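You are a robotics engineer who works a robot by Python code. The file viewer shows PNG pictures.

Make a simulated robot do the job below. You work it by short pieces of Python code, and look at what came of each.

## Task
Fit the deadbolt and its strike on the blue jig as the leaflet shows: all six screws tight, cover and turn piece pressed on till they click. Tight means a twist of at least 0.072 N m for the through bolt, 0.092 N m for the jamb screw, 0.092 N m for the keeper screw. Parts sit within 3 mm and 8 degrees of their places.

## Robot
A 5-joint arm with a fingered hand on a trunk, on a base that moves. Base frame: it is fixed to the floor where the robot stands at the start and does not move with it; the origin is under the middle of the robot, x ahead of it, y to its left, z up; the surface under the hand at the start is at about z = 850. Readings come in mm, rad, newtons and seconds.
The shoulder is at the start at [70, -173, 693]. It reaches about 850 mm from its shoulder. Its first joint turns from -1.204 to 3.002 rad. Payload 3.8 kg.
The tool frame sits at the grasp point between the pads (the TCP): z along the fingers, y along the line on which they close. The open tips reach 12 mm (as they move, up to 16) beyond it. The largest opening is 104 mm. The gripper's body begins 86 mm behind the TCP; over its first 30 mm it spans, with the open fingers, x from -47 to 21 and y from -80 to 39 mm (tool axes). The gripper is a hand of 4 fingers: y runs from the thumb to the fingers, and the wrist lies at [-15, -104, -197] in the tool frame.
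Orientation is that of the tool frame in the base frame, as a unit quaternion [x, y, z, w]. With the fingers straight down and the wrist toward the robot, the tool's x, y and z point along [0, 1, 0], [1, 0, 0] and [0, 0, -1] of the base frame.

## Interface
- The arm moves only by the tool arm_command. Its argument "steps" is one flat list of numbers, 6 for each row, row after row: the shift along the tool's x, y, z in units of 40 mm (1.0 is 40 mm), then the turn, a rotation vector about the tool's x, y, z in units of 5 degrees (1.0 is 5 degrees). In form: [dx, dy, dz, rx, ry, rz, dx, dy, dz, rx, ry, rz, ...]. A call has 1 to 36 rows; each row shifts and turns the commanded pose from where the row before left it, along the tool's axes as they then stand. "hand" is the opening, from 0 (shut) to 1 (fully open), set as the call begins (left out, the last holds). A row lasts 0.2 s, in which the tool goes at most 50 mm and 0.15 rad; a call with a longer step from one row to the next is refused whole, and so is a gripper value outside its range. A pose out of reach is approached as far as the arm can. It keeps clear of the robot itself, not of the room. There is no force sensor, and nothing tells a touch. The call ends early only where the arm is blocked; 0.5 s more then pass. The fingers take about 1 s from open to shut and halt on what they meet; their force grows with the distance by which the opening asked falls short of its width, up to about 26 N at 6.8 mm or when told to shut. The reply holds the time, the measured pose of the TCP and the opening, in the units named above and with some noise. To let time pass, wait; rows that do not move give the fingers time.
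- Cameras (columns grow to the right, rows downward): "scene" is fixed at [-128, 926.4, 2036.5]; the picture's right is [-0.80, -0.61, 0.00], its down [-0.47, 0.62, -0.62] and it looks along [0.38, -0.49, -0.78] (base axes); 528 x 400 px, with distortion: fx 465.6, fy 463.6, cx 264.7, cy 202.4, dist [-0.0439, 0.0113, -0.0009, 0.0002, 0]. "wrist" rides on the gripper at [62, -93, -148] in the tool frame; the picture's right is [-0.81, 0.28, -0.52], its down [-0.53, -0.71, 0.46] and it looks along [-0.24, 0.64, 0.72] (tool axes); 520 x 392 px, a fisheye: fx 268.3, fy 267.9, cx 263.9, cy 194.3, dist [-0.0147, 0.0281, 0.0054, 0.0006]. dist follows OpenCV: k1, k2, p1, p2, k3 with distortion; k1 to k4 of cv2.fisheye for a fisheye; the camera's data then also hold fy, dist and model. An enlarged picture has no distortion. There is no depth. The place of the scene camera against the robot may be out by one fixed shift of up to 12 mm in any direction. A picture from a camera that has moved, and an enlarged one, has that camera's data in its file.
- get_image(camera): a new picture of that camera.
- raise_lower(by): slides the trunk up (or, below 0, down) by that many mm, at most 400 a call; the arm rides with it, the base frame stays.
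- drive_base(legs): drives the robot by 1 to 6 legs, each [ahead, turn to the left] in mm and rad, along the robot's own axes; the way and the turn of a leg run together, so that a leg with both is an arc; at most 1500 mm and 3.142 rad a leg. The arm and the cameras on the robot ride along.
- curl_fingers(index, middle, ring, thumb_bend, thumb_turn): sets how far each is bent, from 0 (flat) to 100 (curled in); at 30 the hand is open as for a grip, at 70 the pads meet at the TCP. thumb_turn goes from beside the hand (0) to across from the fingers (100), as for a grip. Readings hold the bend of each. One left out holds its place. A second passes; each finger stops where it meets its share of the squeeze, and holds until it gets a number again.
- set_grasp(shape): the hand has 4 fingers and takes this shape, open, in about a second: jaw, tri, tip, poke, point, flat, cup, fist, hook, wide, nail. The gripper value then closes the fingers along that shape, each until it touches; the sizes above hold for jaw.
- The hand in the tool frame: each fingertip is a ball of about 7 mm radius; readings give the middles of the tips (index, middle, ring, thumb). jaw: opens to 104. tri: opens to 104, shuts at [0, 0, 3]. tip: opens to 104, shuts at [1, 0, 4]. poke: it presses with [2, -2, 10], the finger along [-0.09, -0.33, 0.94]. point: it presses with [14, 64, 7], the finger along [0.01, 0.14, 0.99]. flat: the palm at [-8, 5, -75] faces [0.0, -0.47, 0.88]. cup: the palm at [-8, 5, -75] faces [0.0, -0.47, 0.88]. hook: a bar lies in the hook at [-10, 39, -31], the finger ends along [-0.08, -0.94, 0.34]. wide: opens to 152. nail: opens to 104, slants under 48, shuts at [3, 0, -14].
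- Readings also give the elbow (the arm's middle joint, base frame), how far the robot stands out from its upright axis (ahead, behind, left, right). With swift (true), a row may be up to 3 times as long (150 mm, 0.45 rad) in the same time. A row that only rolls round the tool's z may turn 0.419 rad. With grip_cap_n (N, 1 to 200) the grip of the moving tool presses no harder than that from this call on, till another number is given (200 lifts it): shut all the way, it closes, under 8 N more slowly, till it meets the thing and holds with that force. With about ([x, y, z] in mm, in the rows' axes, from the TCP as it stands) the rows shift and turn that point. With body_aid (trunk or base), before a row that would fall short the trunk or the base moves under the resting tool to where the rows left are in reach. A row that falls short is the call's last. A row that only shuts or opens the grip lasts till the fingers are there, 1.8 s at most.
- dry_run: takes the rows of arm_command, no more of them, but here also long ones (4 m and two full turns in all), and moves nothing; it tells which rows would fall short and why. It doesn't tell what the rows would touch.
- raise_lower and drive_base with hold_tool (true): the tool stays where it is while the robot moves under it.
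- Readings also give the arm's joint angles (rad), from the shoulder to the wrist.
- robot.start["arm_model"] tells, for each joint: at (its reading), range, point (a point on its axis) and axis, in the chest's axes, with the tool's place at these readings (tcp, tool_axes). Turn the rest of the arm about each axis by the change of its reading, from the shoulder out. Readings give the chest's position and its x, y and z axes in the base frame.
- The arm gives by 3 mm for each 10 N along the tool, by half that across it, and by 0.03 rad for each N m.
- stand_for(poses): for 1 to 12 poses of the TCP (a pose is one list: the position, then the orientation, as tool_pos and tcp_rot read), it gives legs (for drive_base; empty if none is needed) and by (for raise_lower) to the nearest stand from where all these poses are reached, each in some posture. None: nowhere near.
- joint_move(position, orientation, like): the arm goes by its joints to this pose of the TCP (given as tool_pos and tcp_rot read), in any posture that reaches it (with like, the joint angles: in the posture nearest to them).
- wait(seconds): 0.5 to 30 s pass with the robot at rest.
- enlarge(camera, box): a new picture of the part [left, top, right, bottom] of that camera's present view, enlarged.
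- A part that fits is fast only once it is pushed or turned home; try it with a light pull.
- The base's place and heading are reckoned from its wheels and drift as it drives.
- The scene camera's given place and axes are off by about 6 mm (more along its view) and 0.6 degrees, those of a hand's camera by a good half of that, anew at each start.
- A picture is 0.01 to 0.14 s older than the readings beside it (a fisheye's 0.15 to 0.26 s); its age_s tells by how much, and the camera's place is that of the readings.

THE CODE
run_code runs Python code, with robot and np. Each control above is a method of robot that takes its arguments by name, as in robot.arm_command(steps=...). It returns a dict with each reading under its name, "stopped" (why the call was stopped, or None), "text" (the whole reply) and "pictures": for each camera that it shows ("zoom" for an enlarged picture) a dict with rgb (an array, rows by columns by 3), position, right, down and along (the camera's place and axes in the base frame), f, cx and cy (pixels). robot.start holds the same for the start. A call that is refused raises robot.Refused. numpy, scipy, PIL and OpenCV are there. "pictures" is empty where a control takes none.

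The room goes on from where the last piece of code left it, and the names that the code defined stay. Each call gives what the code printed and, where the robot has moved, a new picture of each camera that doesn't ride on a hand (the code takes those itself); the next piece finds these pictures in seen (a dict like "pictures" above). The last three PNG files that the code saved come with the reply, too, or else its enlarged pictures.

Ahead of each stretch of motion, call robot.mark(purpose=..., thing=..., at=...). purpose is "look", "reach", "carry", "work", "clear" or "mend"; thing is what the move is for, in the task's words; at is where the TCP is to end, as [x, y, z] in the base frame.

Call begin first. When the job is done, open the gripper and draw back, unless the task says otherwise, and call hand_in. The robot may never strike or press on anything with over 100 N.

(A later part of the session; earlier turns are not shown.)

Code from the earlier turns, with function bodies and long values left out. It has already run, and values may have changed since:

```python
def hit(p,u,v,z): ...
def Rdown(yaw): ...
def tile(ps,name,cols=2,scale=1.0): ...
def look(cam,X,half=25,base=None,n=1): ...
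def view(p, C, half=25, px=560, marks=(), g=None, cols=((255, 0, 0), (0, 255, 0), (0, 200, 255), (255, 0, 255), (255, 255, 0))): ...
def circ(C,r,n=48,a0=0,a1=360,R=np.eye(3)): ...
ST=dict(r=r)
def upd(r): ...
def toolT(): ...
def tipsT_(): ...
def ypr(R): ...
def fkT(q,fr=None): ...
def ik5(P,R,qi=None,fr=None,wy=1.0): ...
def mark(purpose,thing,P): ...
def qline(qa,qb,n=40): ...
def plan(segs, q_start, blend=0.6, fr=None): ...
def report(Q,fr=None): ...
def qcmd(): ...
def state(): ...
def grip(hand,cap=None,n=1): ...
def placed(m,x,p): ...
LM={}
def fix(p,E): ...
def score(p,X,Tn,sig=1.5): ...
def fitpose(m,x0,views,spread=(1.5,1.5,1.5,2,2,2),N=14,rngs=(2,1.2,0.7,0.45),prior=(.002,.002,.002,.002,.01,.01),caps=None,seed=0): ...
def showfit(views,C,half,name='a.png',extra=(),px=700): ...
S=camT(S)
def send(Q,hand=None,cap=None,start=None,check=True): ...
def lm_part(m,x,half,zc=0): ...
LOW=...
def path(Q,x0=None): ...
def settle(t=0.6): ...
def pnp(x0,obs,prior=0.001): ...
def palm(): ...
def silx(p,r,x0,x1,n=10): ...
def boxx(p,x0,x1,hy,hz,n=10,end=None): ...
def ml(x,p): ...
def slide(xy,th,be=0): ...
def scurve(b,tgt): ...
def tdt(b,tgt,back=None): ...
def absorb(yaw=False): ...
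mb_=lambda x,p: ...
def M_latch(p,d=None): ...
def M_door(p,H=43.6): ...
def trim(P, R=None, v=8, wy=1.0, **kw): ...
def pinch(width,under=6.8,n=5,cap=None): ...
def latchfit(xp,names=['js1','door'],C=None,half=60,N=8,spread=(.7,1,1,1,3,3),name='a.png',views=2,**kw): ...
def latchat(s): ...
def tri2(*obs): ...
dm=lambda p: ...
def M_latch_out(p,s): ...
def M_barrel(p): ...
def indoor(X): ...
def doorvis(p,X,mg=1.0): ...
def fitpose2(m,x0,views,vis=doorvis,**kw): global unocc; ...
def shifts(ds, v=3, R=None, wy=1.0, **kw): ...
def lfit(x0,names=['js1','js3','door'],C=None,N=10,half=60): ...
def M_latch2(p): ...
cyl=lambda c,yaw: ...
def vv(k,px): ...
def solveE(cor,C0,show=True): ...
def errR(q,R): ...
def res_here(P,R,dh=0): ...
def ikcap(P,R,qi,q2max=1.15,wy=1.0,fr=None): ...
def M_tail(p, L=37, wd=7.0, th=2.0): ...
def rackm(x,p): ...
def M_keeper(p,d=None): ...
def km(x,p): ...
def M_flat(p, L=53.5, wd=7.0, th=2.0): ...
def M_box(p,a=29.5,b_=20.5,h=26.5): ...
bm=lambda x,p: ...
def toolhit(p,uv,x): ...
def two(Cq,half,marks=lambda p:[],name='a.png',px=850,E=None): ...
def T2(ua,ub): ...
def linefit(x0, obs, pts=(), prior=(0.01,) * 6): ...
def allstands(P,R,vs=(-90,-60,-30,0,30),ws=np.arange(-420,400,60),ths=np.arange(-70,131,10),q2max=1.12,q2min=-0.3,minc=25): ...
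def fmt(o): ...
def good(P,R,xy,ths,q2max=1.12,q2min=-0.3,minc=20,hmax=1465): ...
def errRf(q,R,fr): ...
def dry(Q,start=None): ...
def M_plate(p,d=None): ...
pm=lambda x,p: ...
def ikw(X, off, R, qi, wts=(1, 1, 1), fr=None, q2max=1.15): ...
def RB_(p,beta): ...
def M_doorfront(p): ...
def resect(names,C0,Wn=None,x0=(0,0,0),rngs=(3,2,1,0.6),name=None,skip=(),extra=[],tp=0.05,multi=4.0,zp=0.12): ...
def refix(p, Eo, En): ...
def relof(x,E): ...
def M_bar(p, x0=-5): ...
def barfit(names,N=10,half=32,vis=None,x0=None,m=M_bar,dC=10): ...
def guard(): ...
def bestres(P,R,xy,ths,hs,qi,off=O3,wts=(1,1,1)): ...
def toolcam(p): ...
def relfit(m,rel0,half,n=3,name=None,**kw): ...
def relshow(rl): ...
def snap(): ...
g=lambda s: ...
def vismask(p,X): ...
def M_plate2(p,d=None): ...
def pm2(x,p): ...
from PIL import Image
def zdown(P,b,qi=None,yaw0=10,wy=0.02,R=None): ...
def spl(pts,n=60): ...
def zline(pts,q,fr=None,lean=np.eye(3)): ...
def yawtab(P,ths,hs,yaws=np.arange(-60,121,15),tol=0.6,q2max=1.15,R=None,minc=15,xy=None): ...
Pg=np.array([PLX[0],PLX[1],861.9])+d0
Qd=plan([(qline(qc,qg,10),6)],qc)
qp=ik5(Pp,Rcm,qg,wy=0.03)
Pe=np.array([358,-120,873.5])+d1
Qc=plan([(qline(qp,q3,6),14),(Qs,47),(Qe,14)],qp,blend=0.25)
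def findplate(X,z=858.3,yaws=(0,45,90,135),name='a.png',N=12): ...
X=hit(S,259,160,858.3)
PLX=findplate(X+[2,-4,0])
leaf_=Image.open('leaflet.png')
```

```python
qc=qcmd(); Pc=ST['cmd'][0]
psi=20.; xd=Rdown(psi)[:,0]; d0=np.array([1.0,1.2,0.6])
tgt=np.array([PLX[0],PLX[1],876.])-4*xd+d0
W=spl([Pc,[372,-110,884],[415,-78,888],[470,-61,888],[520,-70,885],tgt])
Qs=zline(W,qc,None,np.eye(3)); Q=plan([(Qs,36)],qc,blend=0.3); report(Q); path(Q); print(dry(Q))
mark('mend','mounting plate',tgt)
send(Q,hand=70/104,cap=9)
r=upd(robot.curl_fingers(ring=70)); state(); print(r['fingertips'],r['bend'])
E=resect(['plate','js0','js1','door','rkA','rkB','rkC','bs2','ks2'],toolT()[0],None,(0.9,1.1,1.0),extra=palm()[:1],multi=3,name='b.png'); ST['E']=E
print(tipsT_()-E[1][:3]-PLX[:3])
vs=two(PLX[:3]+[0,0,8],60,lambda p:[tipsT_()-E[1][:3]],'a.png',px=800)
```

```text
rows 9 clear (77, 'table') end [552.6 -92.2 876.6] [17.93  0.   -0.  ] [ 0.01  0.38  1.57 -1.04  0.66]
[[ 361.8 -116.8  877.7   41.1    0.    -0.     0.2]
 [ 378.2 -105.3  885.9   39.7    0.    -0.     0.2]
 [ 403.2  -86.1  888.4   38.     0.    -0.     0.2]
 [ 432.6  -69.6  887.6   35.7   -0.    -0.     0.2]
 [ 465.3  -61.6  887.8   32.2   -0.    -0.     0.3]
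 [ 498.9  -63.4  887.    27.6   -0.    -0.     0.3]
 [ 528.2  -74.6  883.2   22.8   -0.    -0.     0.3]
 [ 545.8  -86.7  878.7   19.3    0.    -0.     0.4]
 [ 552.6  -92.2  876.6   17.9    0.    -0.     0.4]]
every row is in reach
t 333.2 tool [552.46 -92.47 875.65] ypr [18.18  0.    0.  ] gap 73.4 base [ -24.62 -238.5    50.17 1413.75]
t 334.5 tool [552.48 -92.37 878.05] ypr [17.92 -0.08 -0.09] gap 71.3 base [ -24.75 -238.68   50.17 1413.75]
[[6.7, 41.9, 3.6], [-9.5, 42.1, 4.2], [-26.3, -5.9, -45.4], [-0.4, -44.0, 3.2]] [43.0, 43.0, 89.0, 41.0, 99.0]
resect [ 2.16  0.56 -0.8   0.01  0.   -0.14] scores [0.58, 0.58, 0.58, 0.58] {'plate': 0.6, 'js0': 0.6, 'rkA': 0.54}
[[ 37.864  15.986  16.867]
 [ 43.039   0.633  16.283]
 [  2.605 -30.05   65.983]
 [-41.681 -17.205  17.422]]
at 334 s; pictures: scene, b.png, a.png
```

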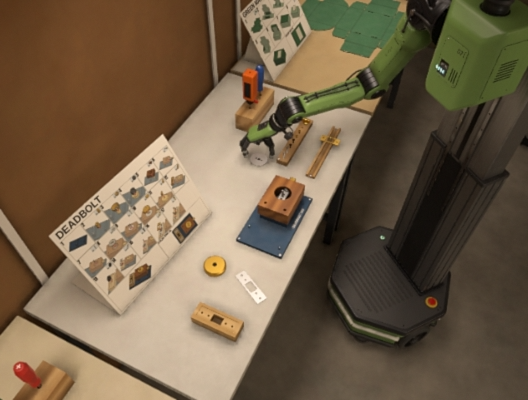

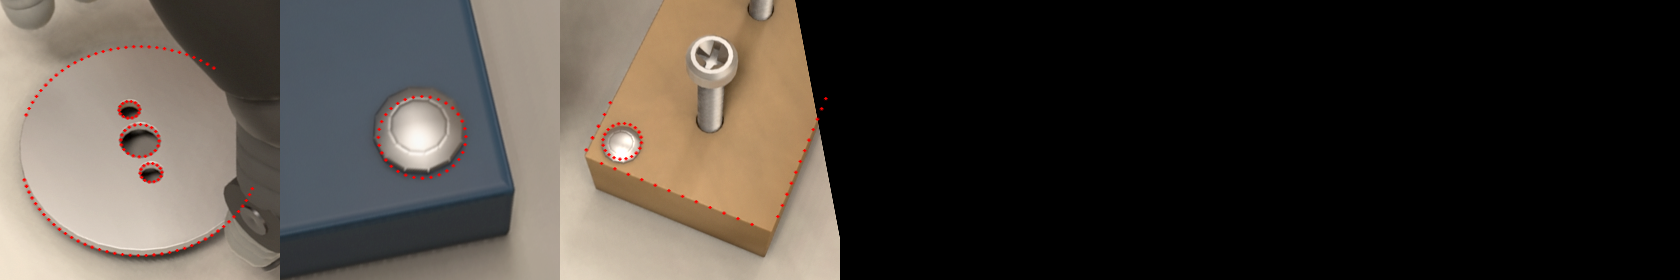

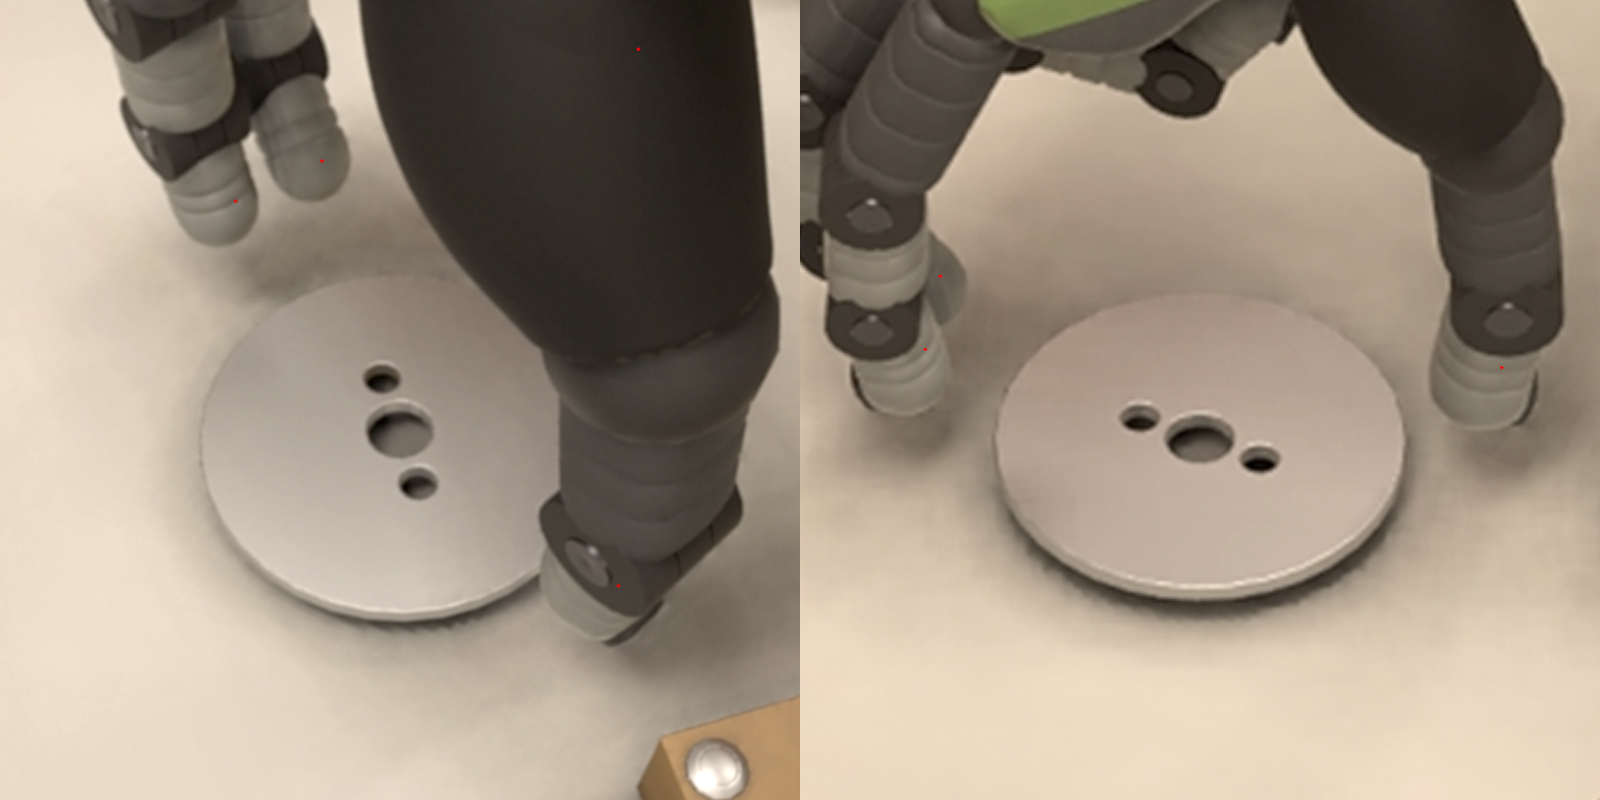

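```python
print(r['text'])
settle(0.5); state(); print(ST['r']['fingertips'],ST['r']['bend'])
```

```text
time_s: 334.5
tool_pos: [570.2, 13.0, 877.8]
tcp_rot: [0.506, 0.862, -0.001, 0.0]
finger_gap: 71.3
shape: fingers
bend: [43.0, 43.0, 89.0, 41.0, 99.0]
fingertips: [[6.7, 41.9, 3.6], [-9.5, 42.1, 4.2], [-26.3, -5.9, -45.4], [-0.4, -44.0, 3.2]]
joint angles: [0.01, 0.38, 0.0, 1.567, 0.0, -1.042, 0.663]
elbow: [344.0, -296.5, 1098.4]
trunk travel left (down, up): [-866.0, 74.0]
robot x, y, heading: [30.6, -240.7, 1.071]
stands out: [542.0, 272.0, 309.0, 406.0]
chest position: [32.6, -243.1, 1413.5]
chest axes: [[0.4784, 0.8781, 0.0], [-0.8781, 0.4784, 0.0002], [0.0002, -0.0001, 1.0]]
t 335.0 tool [552.48 -92.37 878.05] ypr [17.92 -0.08 -0.09] gap 71.3 base [ -24.75 -238.68   50.17 1413.75]
[[6.7, 41.9, 3.6], [-9.5, 42.1, 4.2], [-25.4, -5.2, -41.2], [-0.4, -44.0, 3.2]] [43.0, 43.0, 87.0, 41.0, 99.0]
at 335 s; pictures: scene
```

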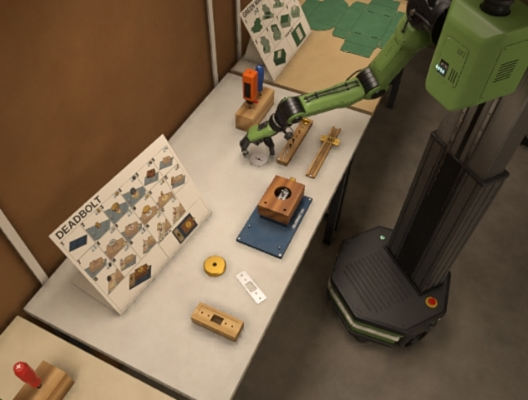

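```python
r=upd(robot.curl_fingers(ring=70)); print(r['time_s'],r['fingertips'],r['bend'])
for i in range(4):
    if ST['r']['bend'][2]<=71: break
    settle(1.0); print(ST['r']['time_s'],ST['r']['fingertips'],ST['r']['bend'])
state()
vs=two(PLX[:3]+[0,0,8],60,lambda p:[tipsT_()-E[1][:3]],'a.png',px=800)
```

```text
335.9 [[6.7, 41.9, 3.6], [-9.5, 42.1, 4.2], [-25.7, -6.4, -36.9], [-0.4, -44.0, 3.2]] [43.0, 43.0, 85.0, 41.0, 99.0]
336.9 [[6.7, 41.9, 3.6], [-9.5, 42.1, 4.2], [-26.7, -6.6, -31.9], [-0.4, -44.0, 3.2]] [43.0, 43.0, 83.0, 41.0, 99.0]
337.9 [[6.7, 41.9, 3.6], [-9.5, 42.1, 4.2], [-26.4, -7.2, -26.4], [-0.4, -44.0, 3.2]] [43.0, 43.0, 81.0, 41.0, 99.0]
338.9 [[6.7, 41.9, 3.6], [-9.5, 42.1, 4.2], [-26.5, -4.9, -19.9], [-0.4, -44.0, 3.2]] [43.0, 43.0, 79.0, 41.0, 99.0]
339.9 [[6.7, 41.9, 3.6], [-9.5, 42.1, 4.2], [-26.0, -3.0, -13.7], [-0.4, -44.0, 3.2]] [43.0, 43.0, 76.0, 41.0, 99.0]
t 339.9 tool [552.48 -92.37 878.05] ypr [17.92 -0.08 -0.09] gap 71.3 base [ -24.75 -238.68   50.17 1413.75]
at 340 s; pictures: scene, a.png
```

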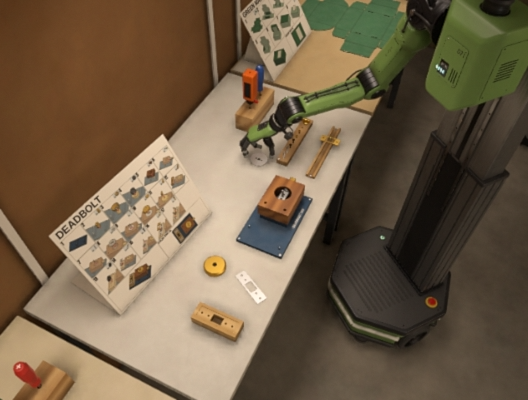

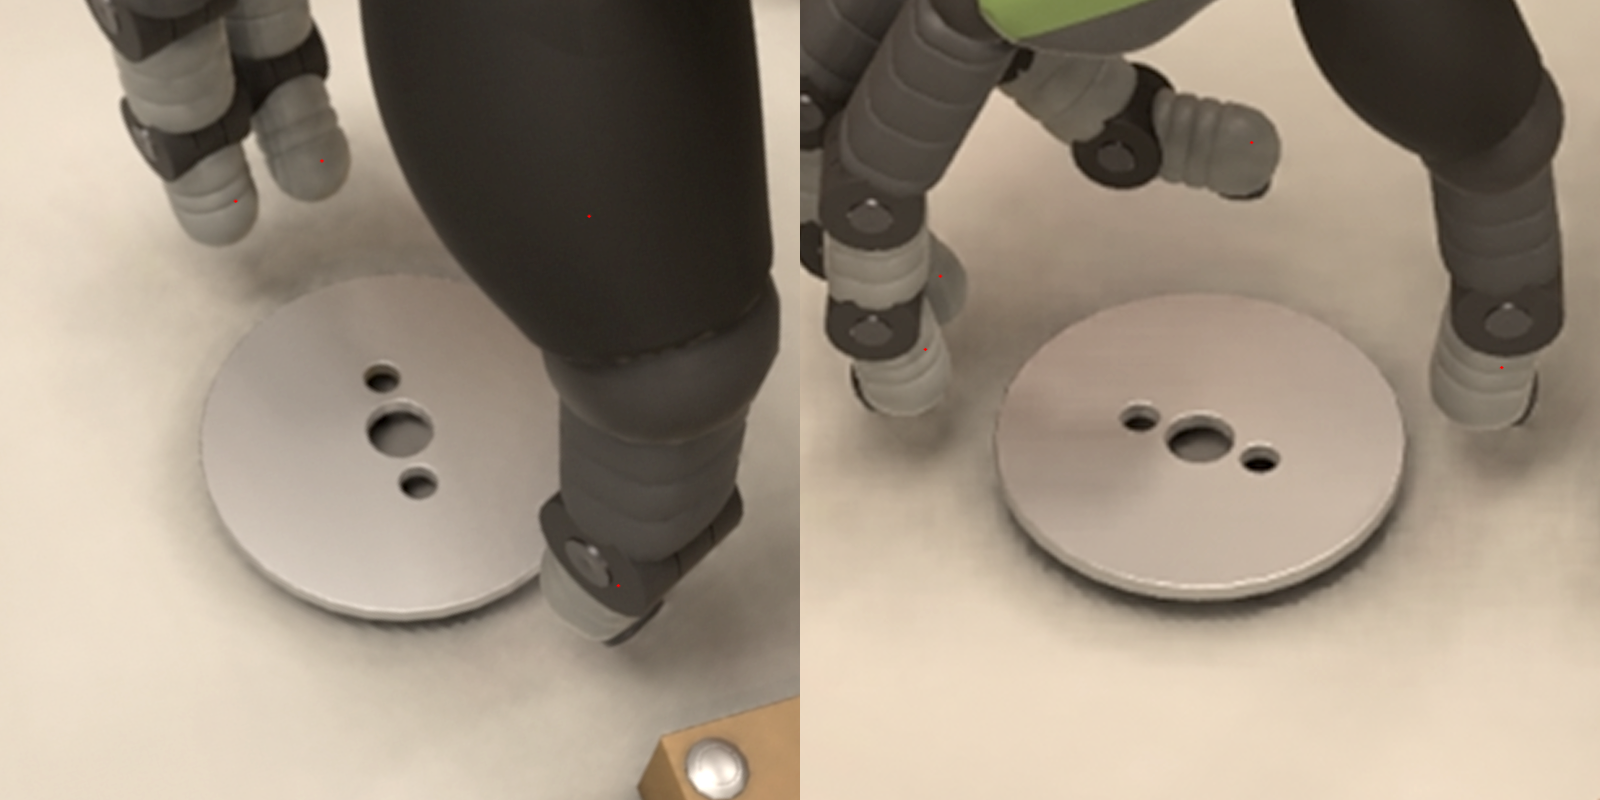

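```python
for i in range(4):
    if ST['r']['bend'][2]<=70: break
    settle(1.0); print(ST['r']['time_s'],ST['r']['fingertips'],ST['r']['bend'])
state(); qc=qcmd(); print(ST['cmd'][0])
E=resect(['plate','js0','js1','door','rkA','rkB','rkC','bs2','ks2'],toolT()[0],None,(1,1,2.3),extra=palm()[:1],multi=3,name='b.png'); ST['E']=E
print(tipsT_()-E[1][:3]-PLX[:3])
va,vb=two(PLX[:3]+[0,0,8],60,lambda p:[tipsT_()-E[1][:3]],'a.png',px=800)
```

```text
340.9 [[6.7, 41.9, 3.6], [-9.5, 42.1, 4.2], [-25.6, 0.1, -7.8], [-0.8, -43.0, 2.6]] [43.0, 43.0, 74.0, 43.0, 99.0]
341.9 [[6.7, 41.9, 3.6], [-9.5, 42.1, 4.2], [-27.6, 3.5, -2.5], [-0.8, -43.0, 2.6]] [43.0, 43.0, 72.0, 43.0, 99.0]
342.9 [[6.7, 41.9, 3.6], [-9.5, 42.1, 4.2], [-27.9, 7.3, 0.7], [-0.8, -43.0, 2.6]] [43.0, 43.0, 70.0, 43.0, 99.0]
t 342.9 tool [552.48 -92.37 878.05] ypr [17.92 -0.08 -0.09] gap 70.9 base [ -24.75 -238.68   50.17 1413.75]
[552.712 -91.412 876.274]
resect [ 2.08  1.06 -0.22  0.02  0.03 -0.14] scores [0.6, 0.59, 0.59, 0.59] {'plate': 0.55, 'js0': 0.73, 'rkA': 0.52}
[[ 37.947  15.485  16.295]
 [ 43.122   0.132  15.711]
 [ 15.679 -28.08   19.29 ]
 [-40.523 -17.778  17.45 ]]
at 343 s; pictures: scene, b.png, a.png
```

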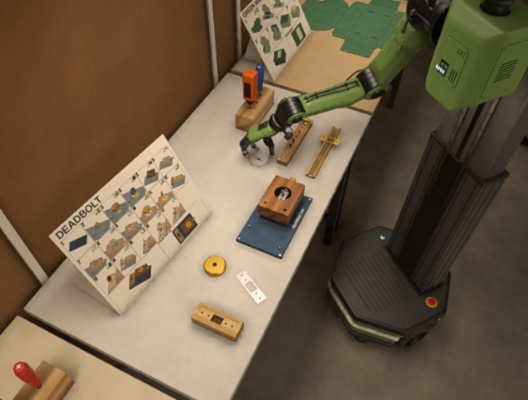

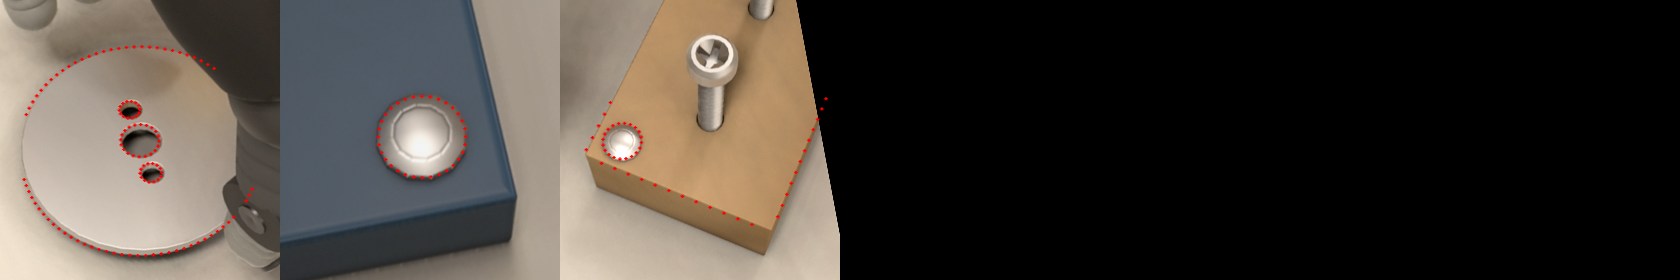

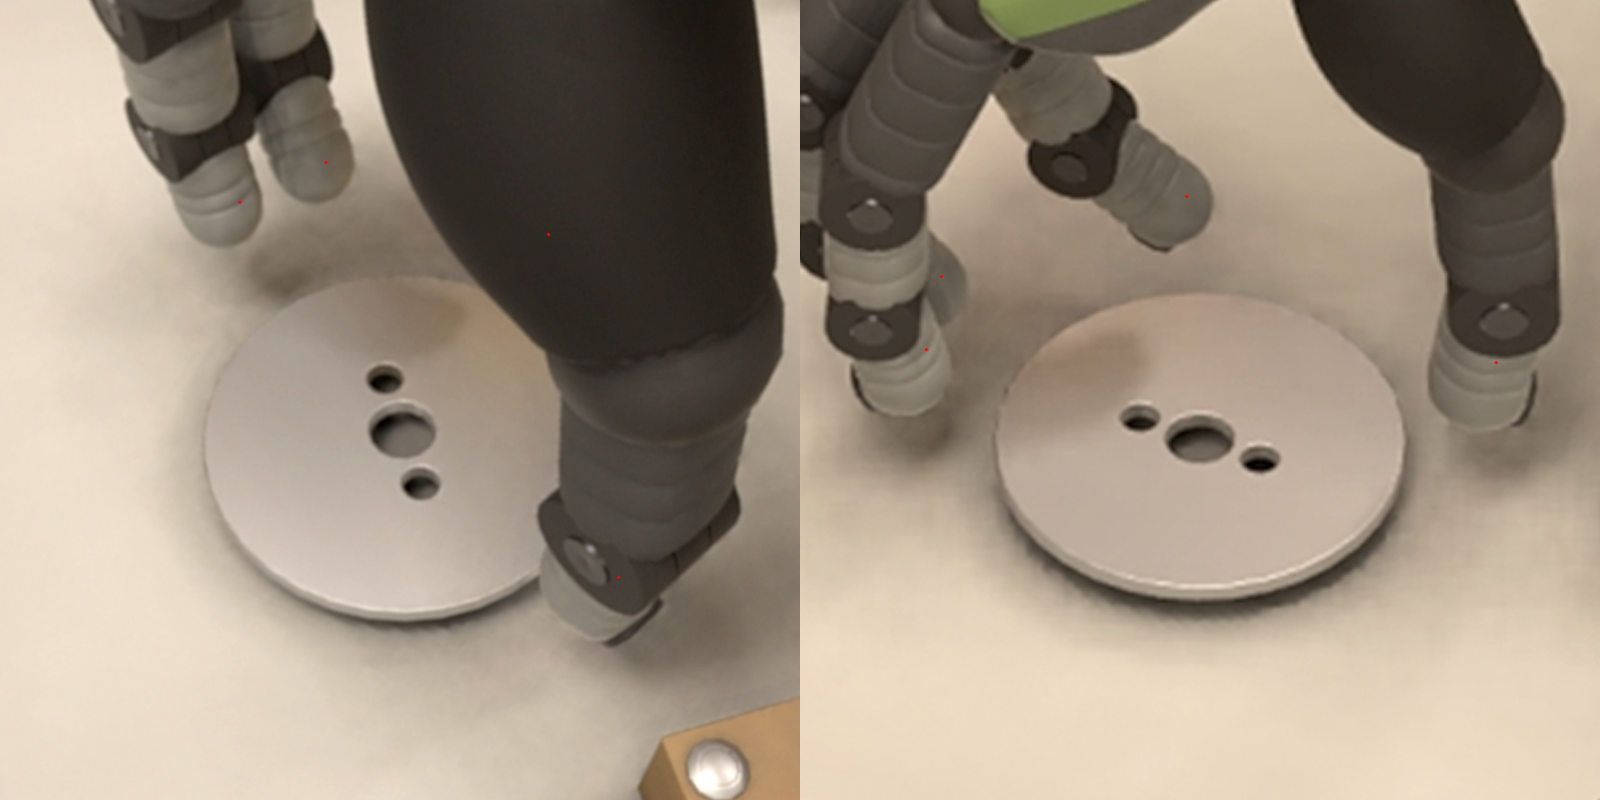

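```python
Rr=Rdown(17.9)
for n,(u,v),z in (('ring',(1170-800,205),875.0),('index',(902-800,372),872.1),('thumb',(1481-800,378),872.7)):
    X=hit(vb,u,v,z); d=X-PLX[:3]; print(n,X.round(1),(Rr.T@d).round(1),np.hypot(*d[:2]).round(1))
```

```text
ring [ 568.4 -117.2  875. ] [-31.8   8.8 -16.7] 33.0
index [590.4 -70.5 872.1] [  5.9  44.1 -13.8] 44.5
thumb [ 511.5 -106.2  872.7] [ -3.9 -41.9 -14.4] 42.1
at 343 s; pictures: none, as the robot has not moved
```

```python
mark('work','mounting plate',[552,-93,865])
qc=qcmd(); Pc,Rcm=ST['cmd']
P1=Pc+Rcm@np.array([-0.6,-1.0,0])-[0,0,7]; P2=P1-[0,0,3.4]
q1=ik5(P1,Rcm,qc,wy=0.03); q2=ik5(P2,Rcm,q1,wy=0.03); print(ypr(fkT(q2)[1]))
send(plan([(qline(qc,q1,6),5),(qline(q1,q2,6),1.5)],qc)); print(ST['r']['fingertips'],ST['r']['bend'])
va,vb=two(PLX[:3]+[0,0,8],60,lambda p:[],'a.png',px=800)
```

```text
[18.776  0.001  0.   ]
t 344.2 tool [551.95 -91.96 865.55] ypr [18.59 -0.09  0.08] gap 70.9 base [ -24.85 -238.66   50.17 1413.75]
[[6.7, 41.9, 3.6], [-9.5, 42.1, 4.2], [-27.9, 7.3, 0.7], [-0.8, -43.0, 2.6]] [43.0, 43.0, 70.0, 43.0, 99.0]
at 344 s; pictures: scene, a.png
```

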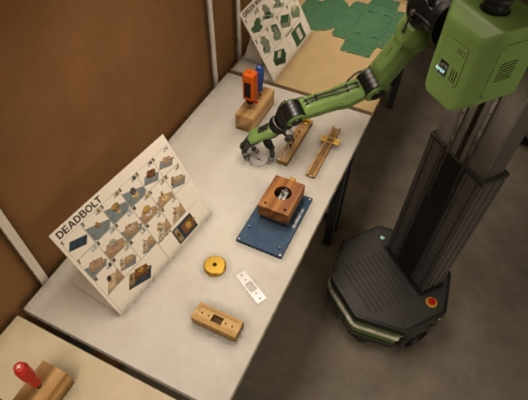

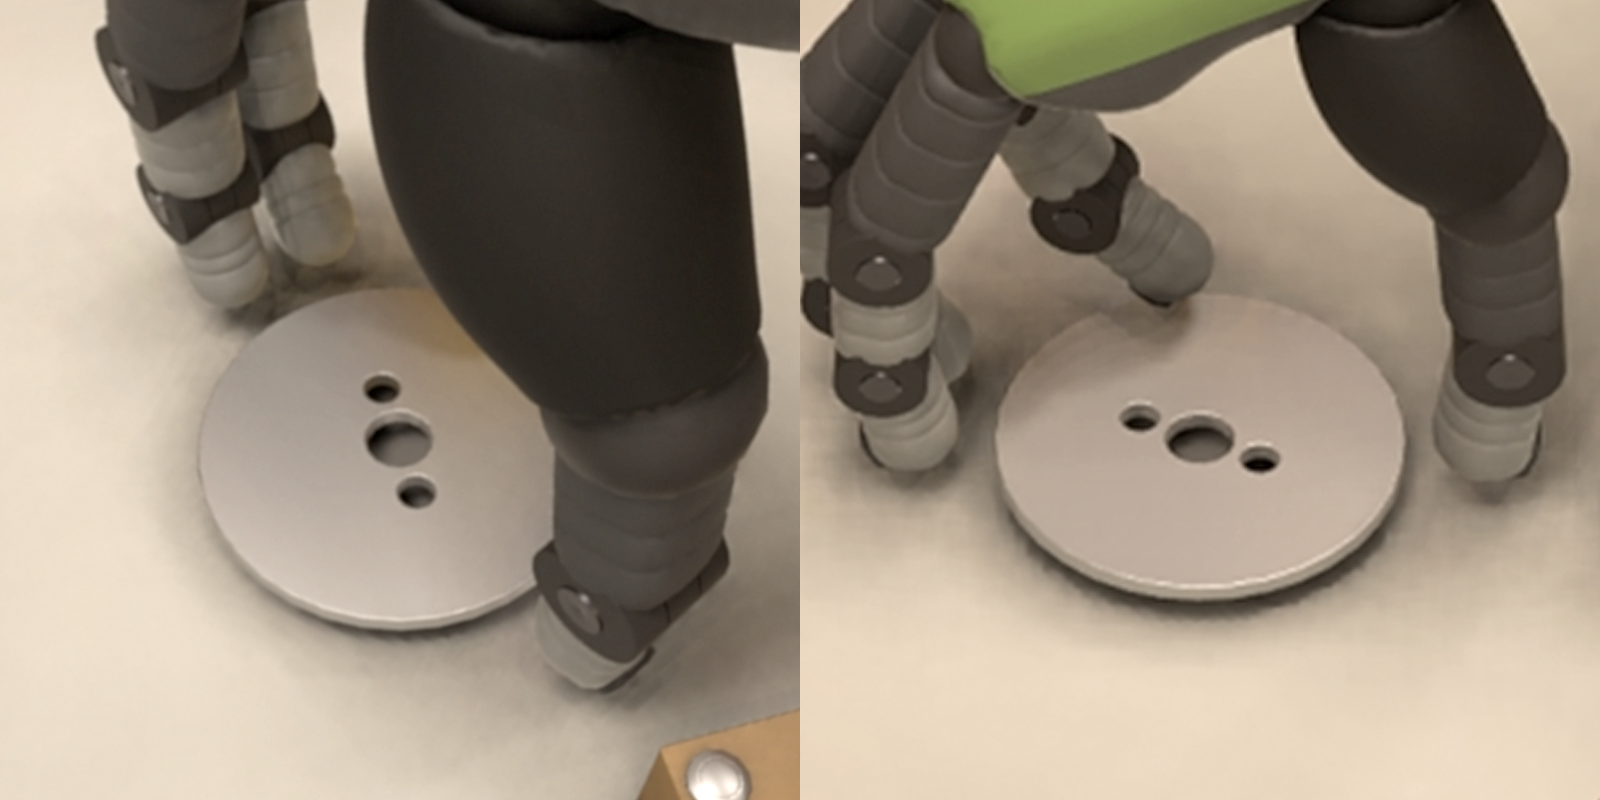

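```python
shifts([[0,0,-2.5]],v=1.3,wy=0.03); print(ST['cmd'][0],ST['r']['fingertips'],ST['r']['bend'])
va,vb=two(PLX[:3]+[0,0,8],60,lambda p:[],'a.png',px=800)
```

```text
t 345.1 tool [552.81 -93.25 865.55] ypr [19.01  0.25 -0.06] gap 70.9 base [ -24.91 -238.95   50.16 1413.75]
[551.945 -92.291 863.374] [[6.7, 41.9, 3.6], [-9.5, 42.1, 4.2], [-26.7, 7.0, -1.3], [-0.8, -43.0, 2.6]] [43.0, 43.0, 70.0, 43.0, 99.0]
at 345 s; pictures: scene, a.png
```

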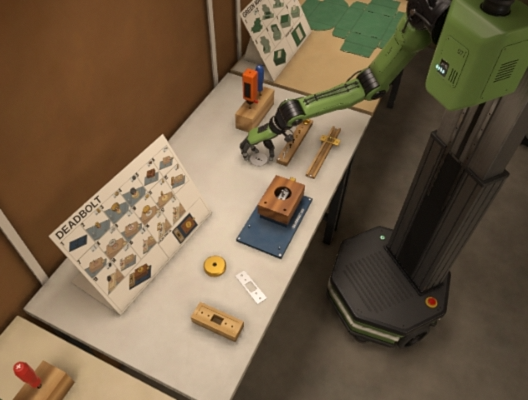

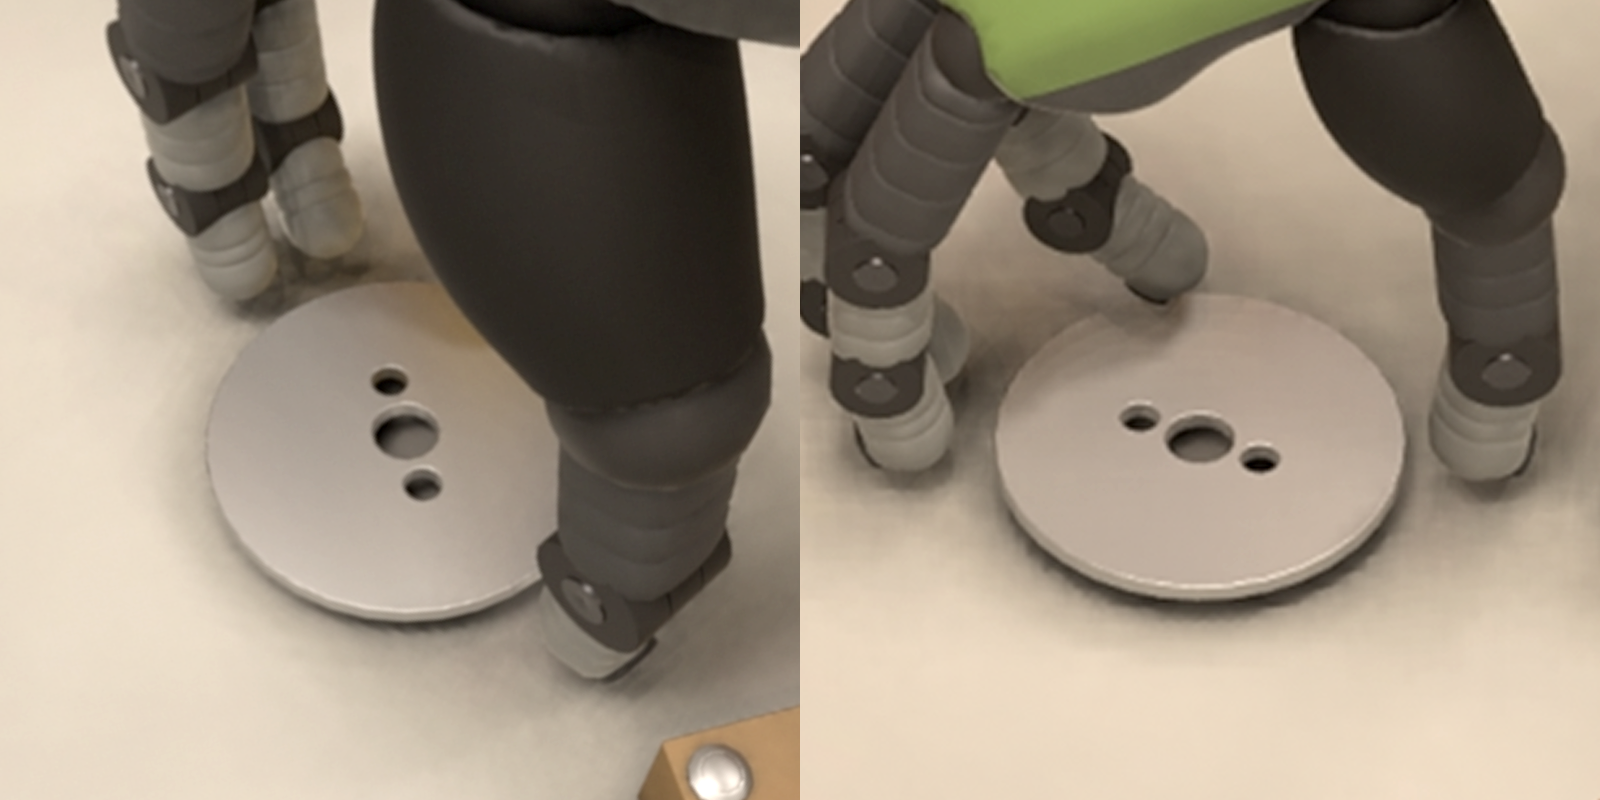

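```python
C=PLX[:3]+Rdown(19)@np.array([-29,8,0.])
b_=look('scene',C,22,S,8)
ring_=placed(lambda p:circ([0,0,0],31,120),PLX,b_)[0]; ring2=placed(lambda p:circ([0,0,0],26,120),PLX,b_)[0]
tile([view(b_,C,16,800),view(b_,C,16,800,marks=[ring_,ring2])],'a.png',2)
print(S['position'])
```

```text
[  61.135  932.747 2024.419]
at 345 s; pictures: a.png
```

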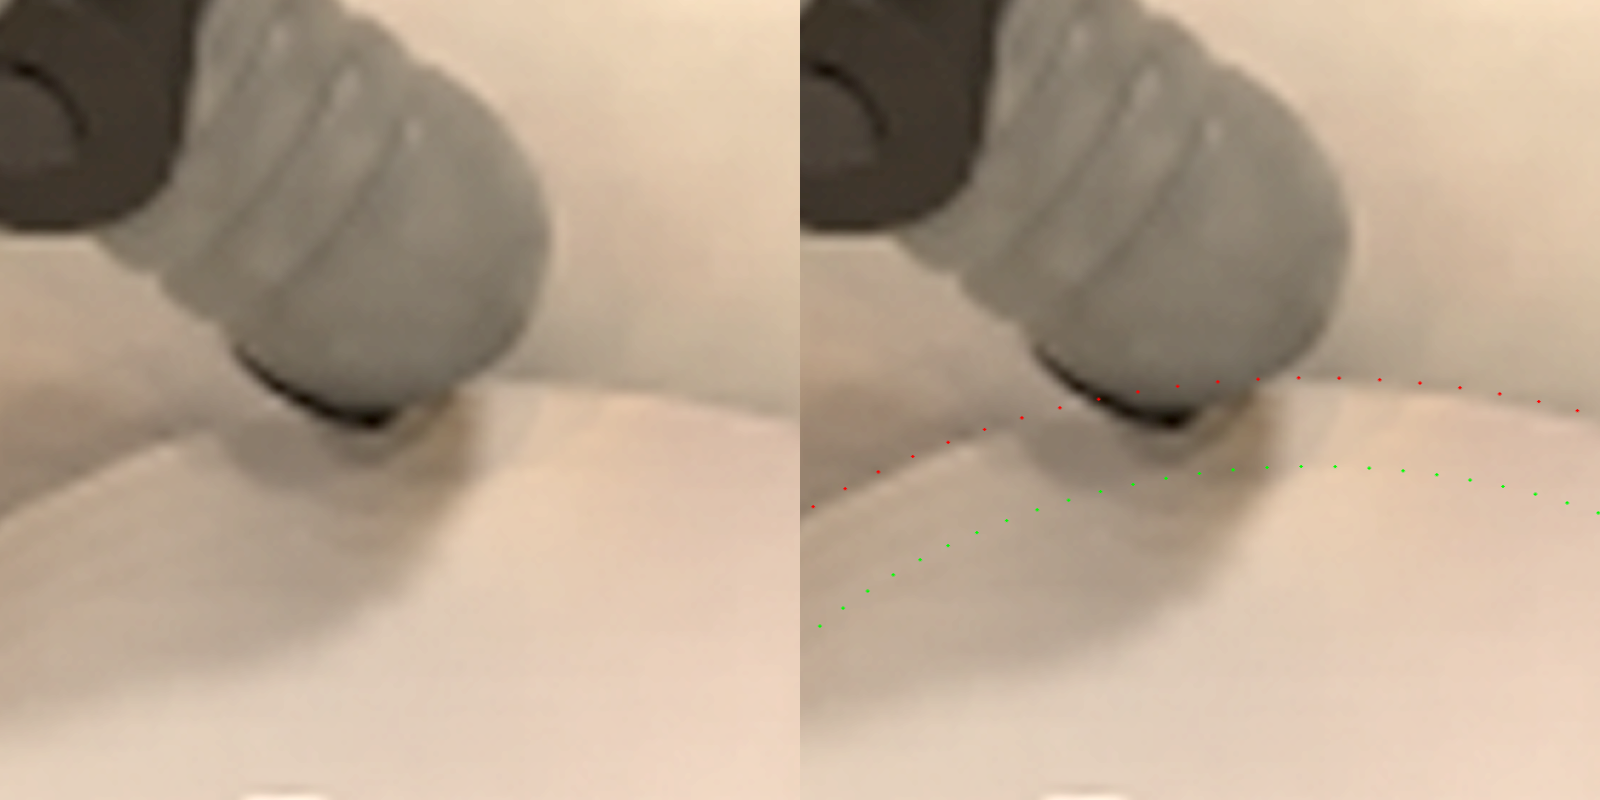

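```python
d=Rdown(19)@np.array([-2.5,0.0,0.3]); shifts([d],v=1.3,wy=0.03); print(ST['cmd'][0],ST['r']['fingertips'],ST['r']['bend'])
va,vb=two(PLX[:3]+[0,0,8],60,lambda p:[],'a.png',px=800)
```

```text
t 346.0 tool [553.64 -95.76 865.95] ypr [18.65  0.16  0.01] gap 70.9 base [ -25.2  -238.89   50.18 1413.75]
[552.759 -94.655 863.074] [[6.7, 41.9, 3.6], [-9.5, 42.1, 4.2], [-27.8, 7.3, -0.2], [-0.8, -43.0, 2.6]] [43.0, 43.0, 69.0, 43.0, 99.0]
at 346 s; pictures: scene, a.png
```

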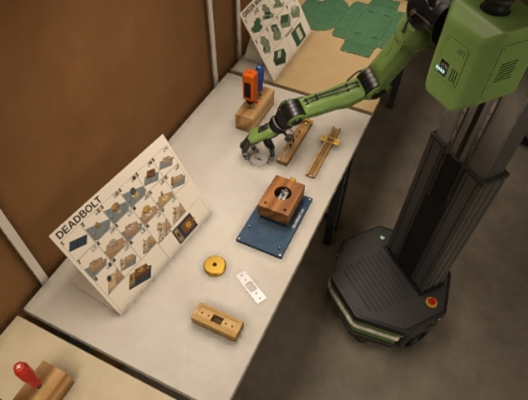

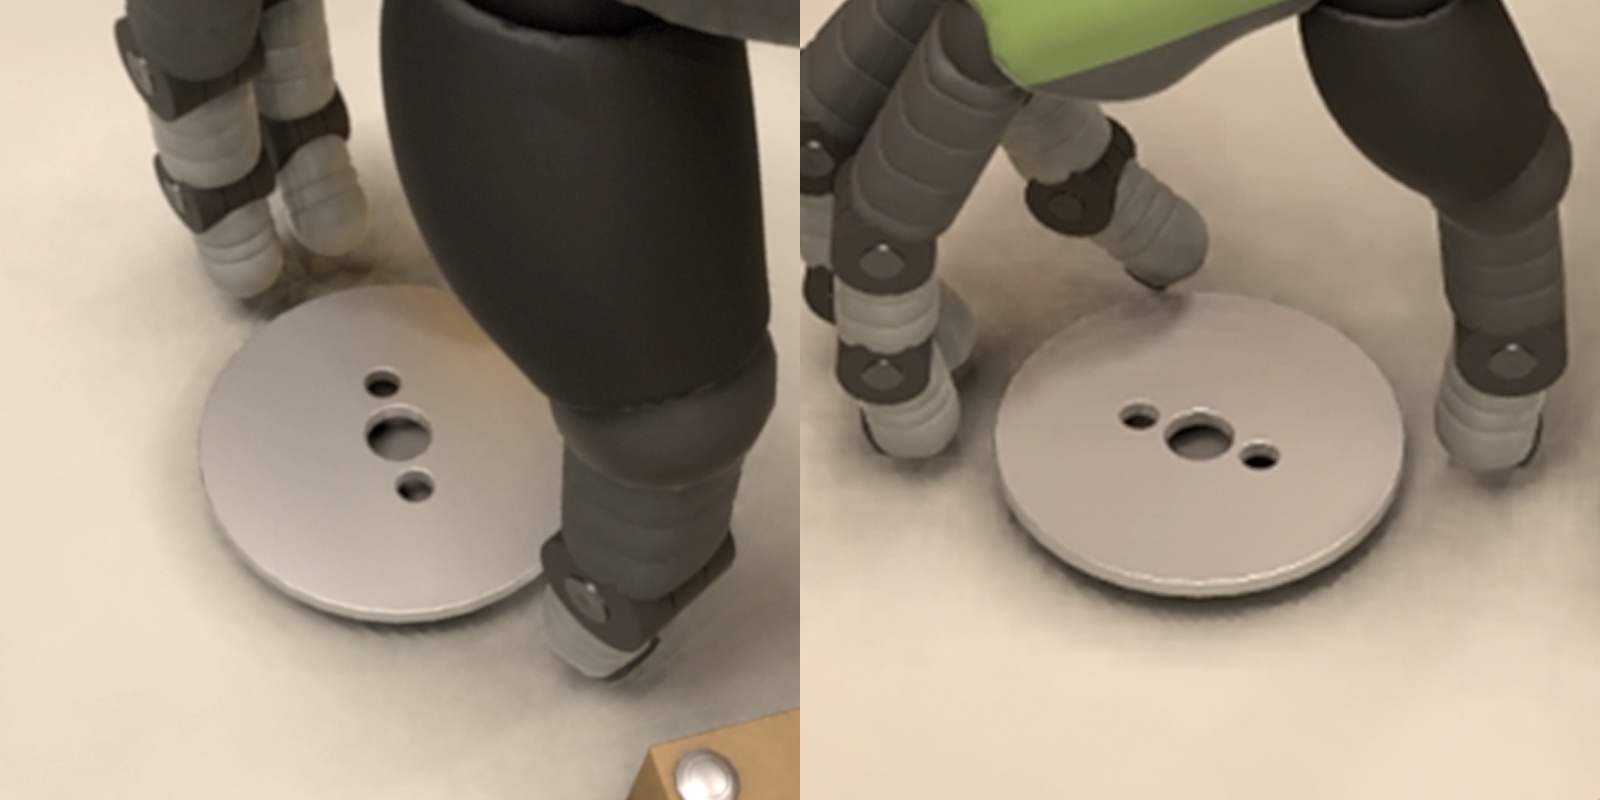

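```python
b2=look('scene',C,22,S,8)
C2=PLX[:3]+np.array([-10,28,-3.]); a2=fix(look('wrist',C2+ST['E'][1][:3],30,None,6),ST['E'])
tile([view(b2,C,16,800,marks=[ring_,ring2]),view(a2,C2,24,800,g=None)],'a.png',2)
```

```text
at 346 s; pictures: a.png
```

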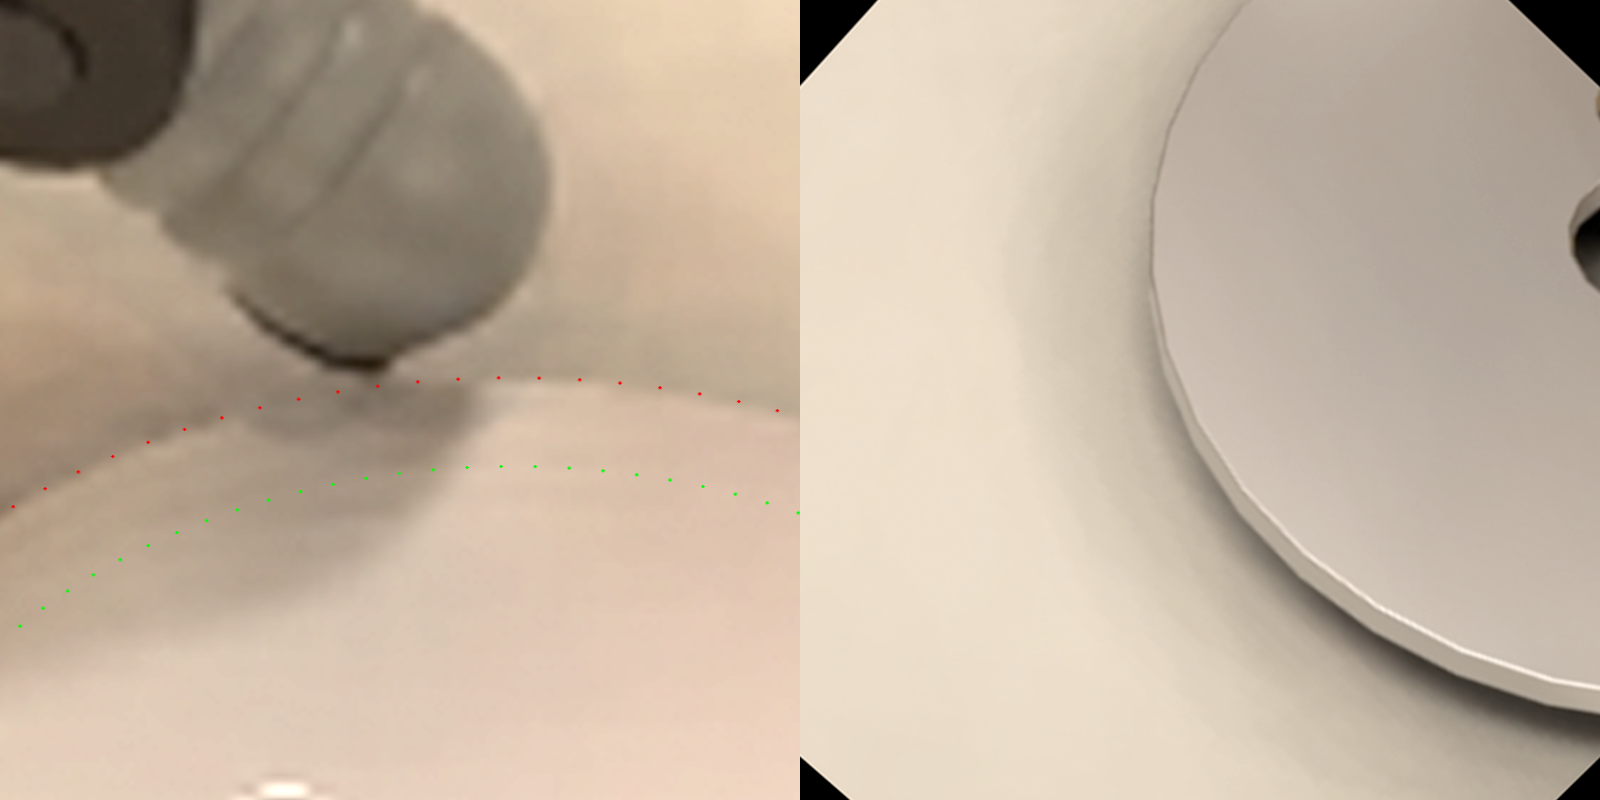

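```python
d=Rdown(19)@np.array([0.6,0.0,1.6]); shifts([d],v=1.0,wy=0.03); print(ST['cmd'][0],ST['r']['fingertips'],ST['r']['bend'])
va,vb=two(PLX[:3]+[0,0,8],60,lambda p:[],'a.png',px=800)
```

```text
t 346.6 tool [554.72 -94.96 865.35] ypr [18.65  0.32  0.02] gap 70.9 base [ -25.09 -238.81   50.16 1413.75]
[552.564 -94.088 861.474] [[6.7, 41.9, 3.6], [-9.5, 42.1, 4.2], [-27.8, 4.7, -0.8], [-0.8, -43.0, 2.6]] [43.0, 43.0, 71.0, 43.0, 99.0]
at 347 s; pictures: scene, a.png
```

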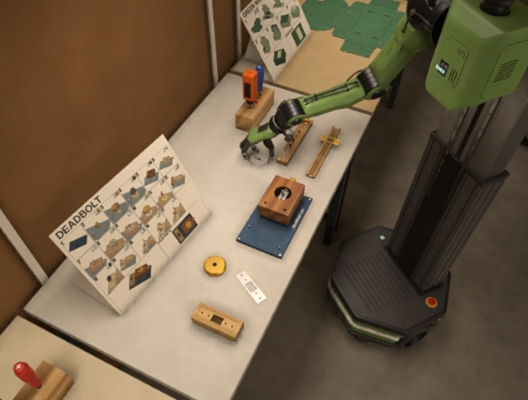

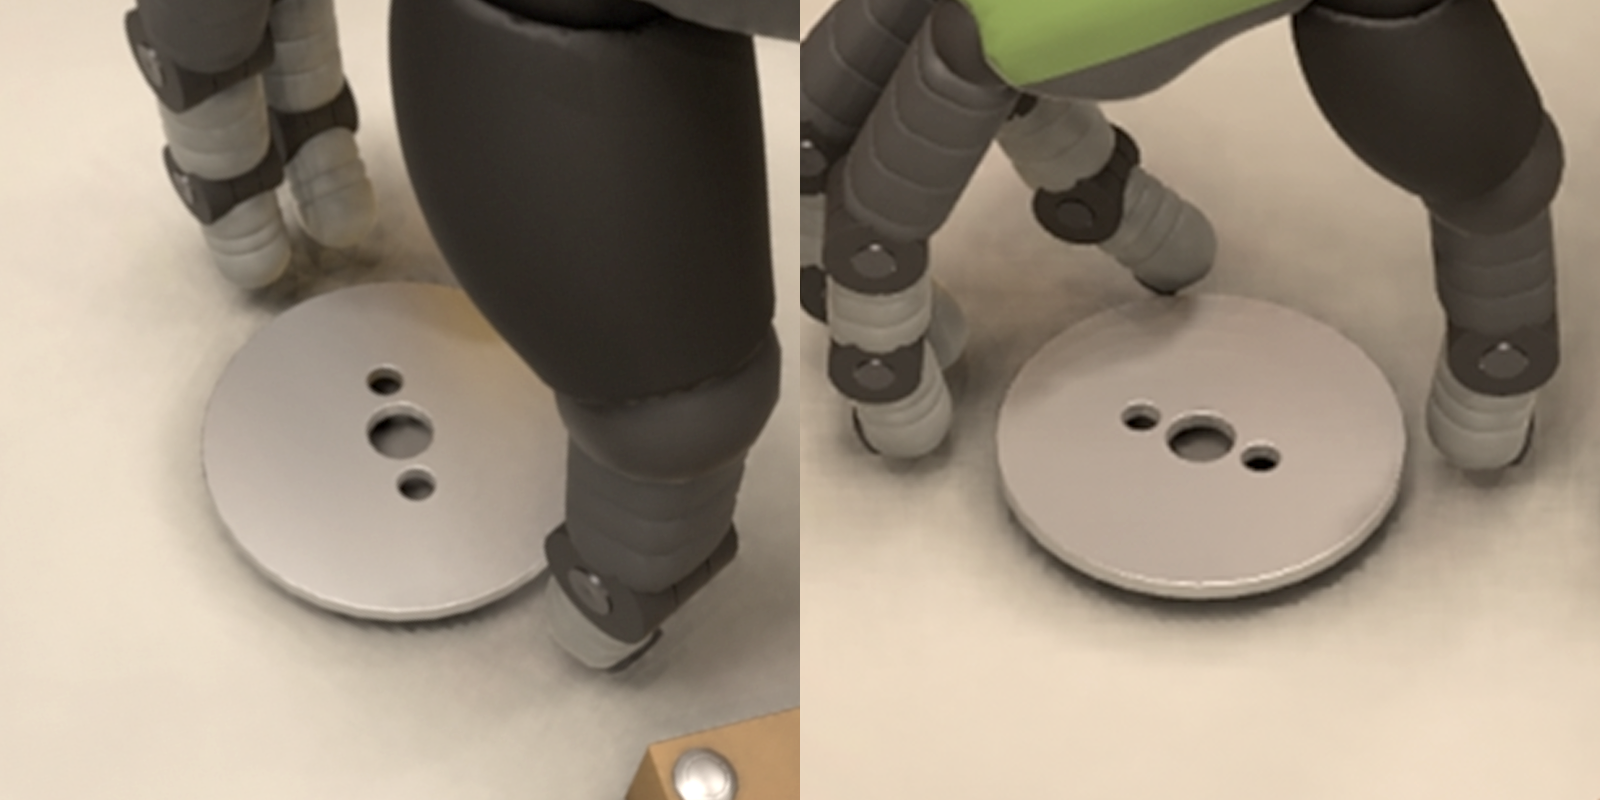

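```python
d=Rdown(19)@np.array([-2.2,0.0,0.0]); shifts([d],v=1.1,wy=0.03); print(ST['cmd'][0],ST['r']['fingertips'],ST['r']['bend'])
va,vb=two(PLX[:3]+[0,0,8],60,lambda p:[],'a.png',px=800)
```

```text
t 347.1 tool [554.7  -95.05 864.95] ypr [18.75  0.31  0.18] gap 70.9 base [ -25.28 -238.78   50.17 1413.75]
[553.28  -96.168 861.474] [[6.7, 41.9, 3.6], [-9.5, 42.1, 4.2], [-27.8, 4.7, -0.8], [-0.8, -43.0, 2.6]] [43.0, 43.0, 71.0, 43.0, 99.0]
at 347 s; pictures: scene, a.png
```

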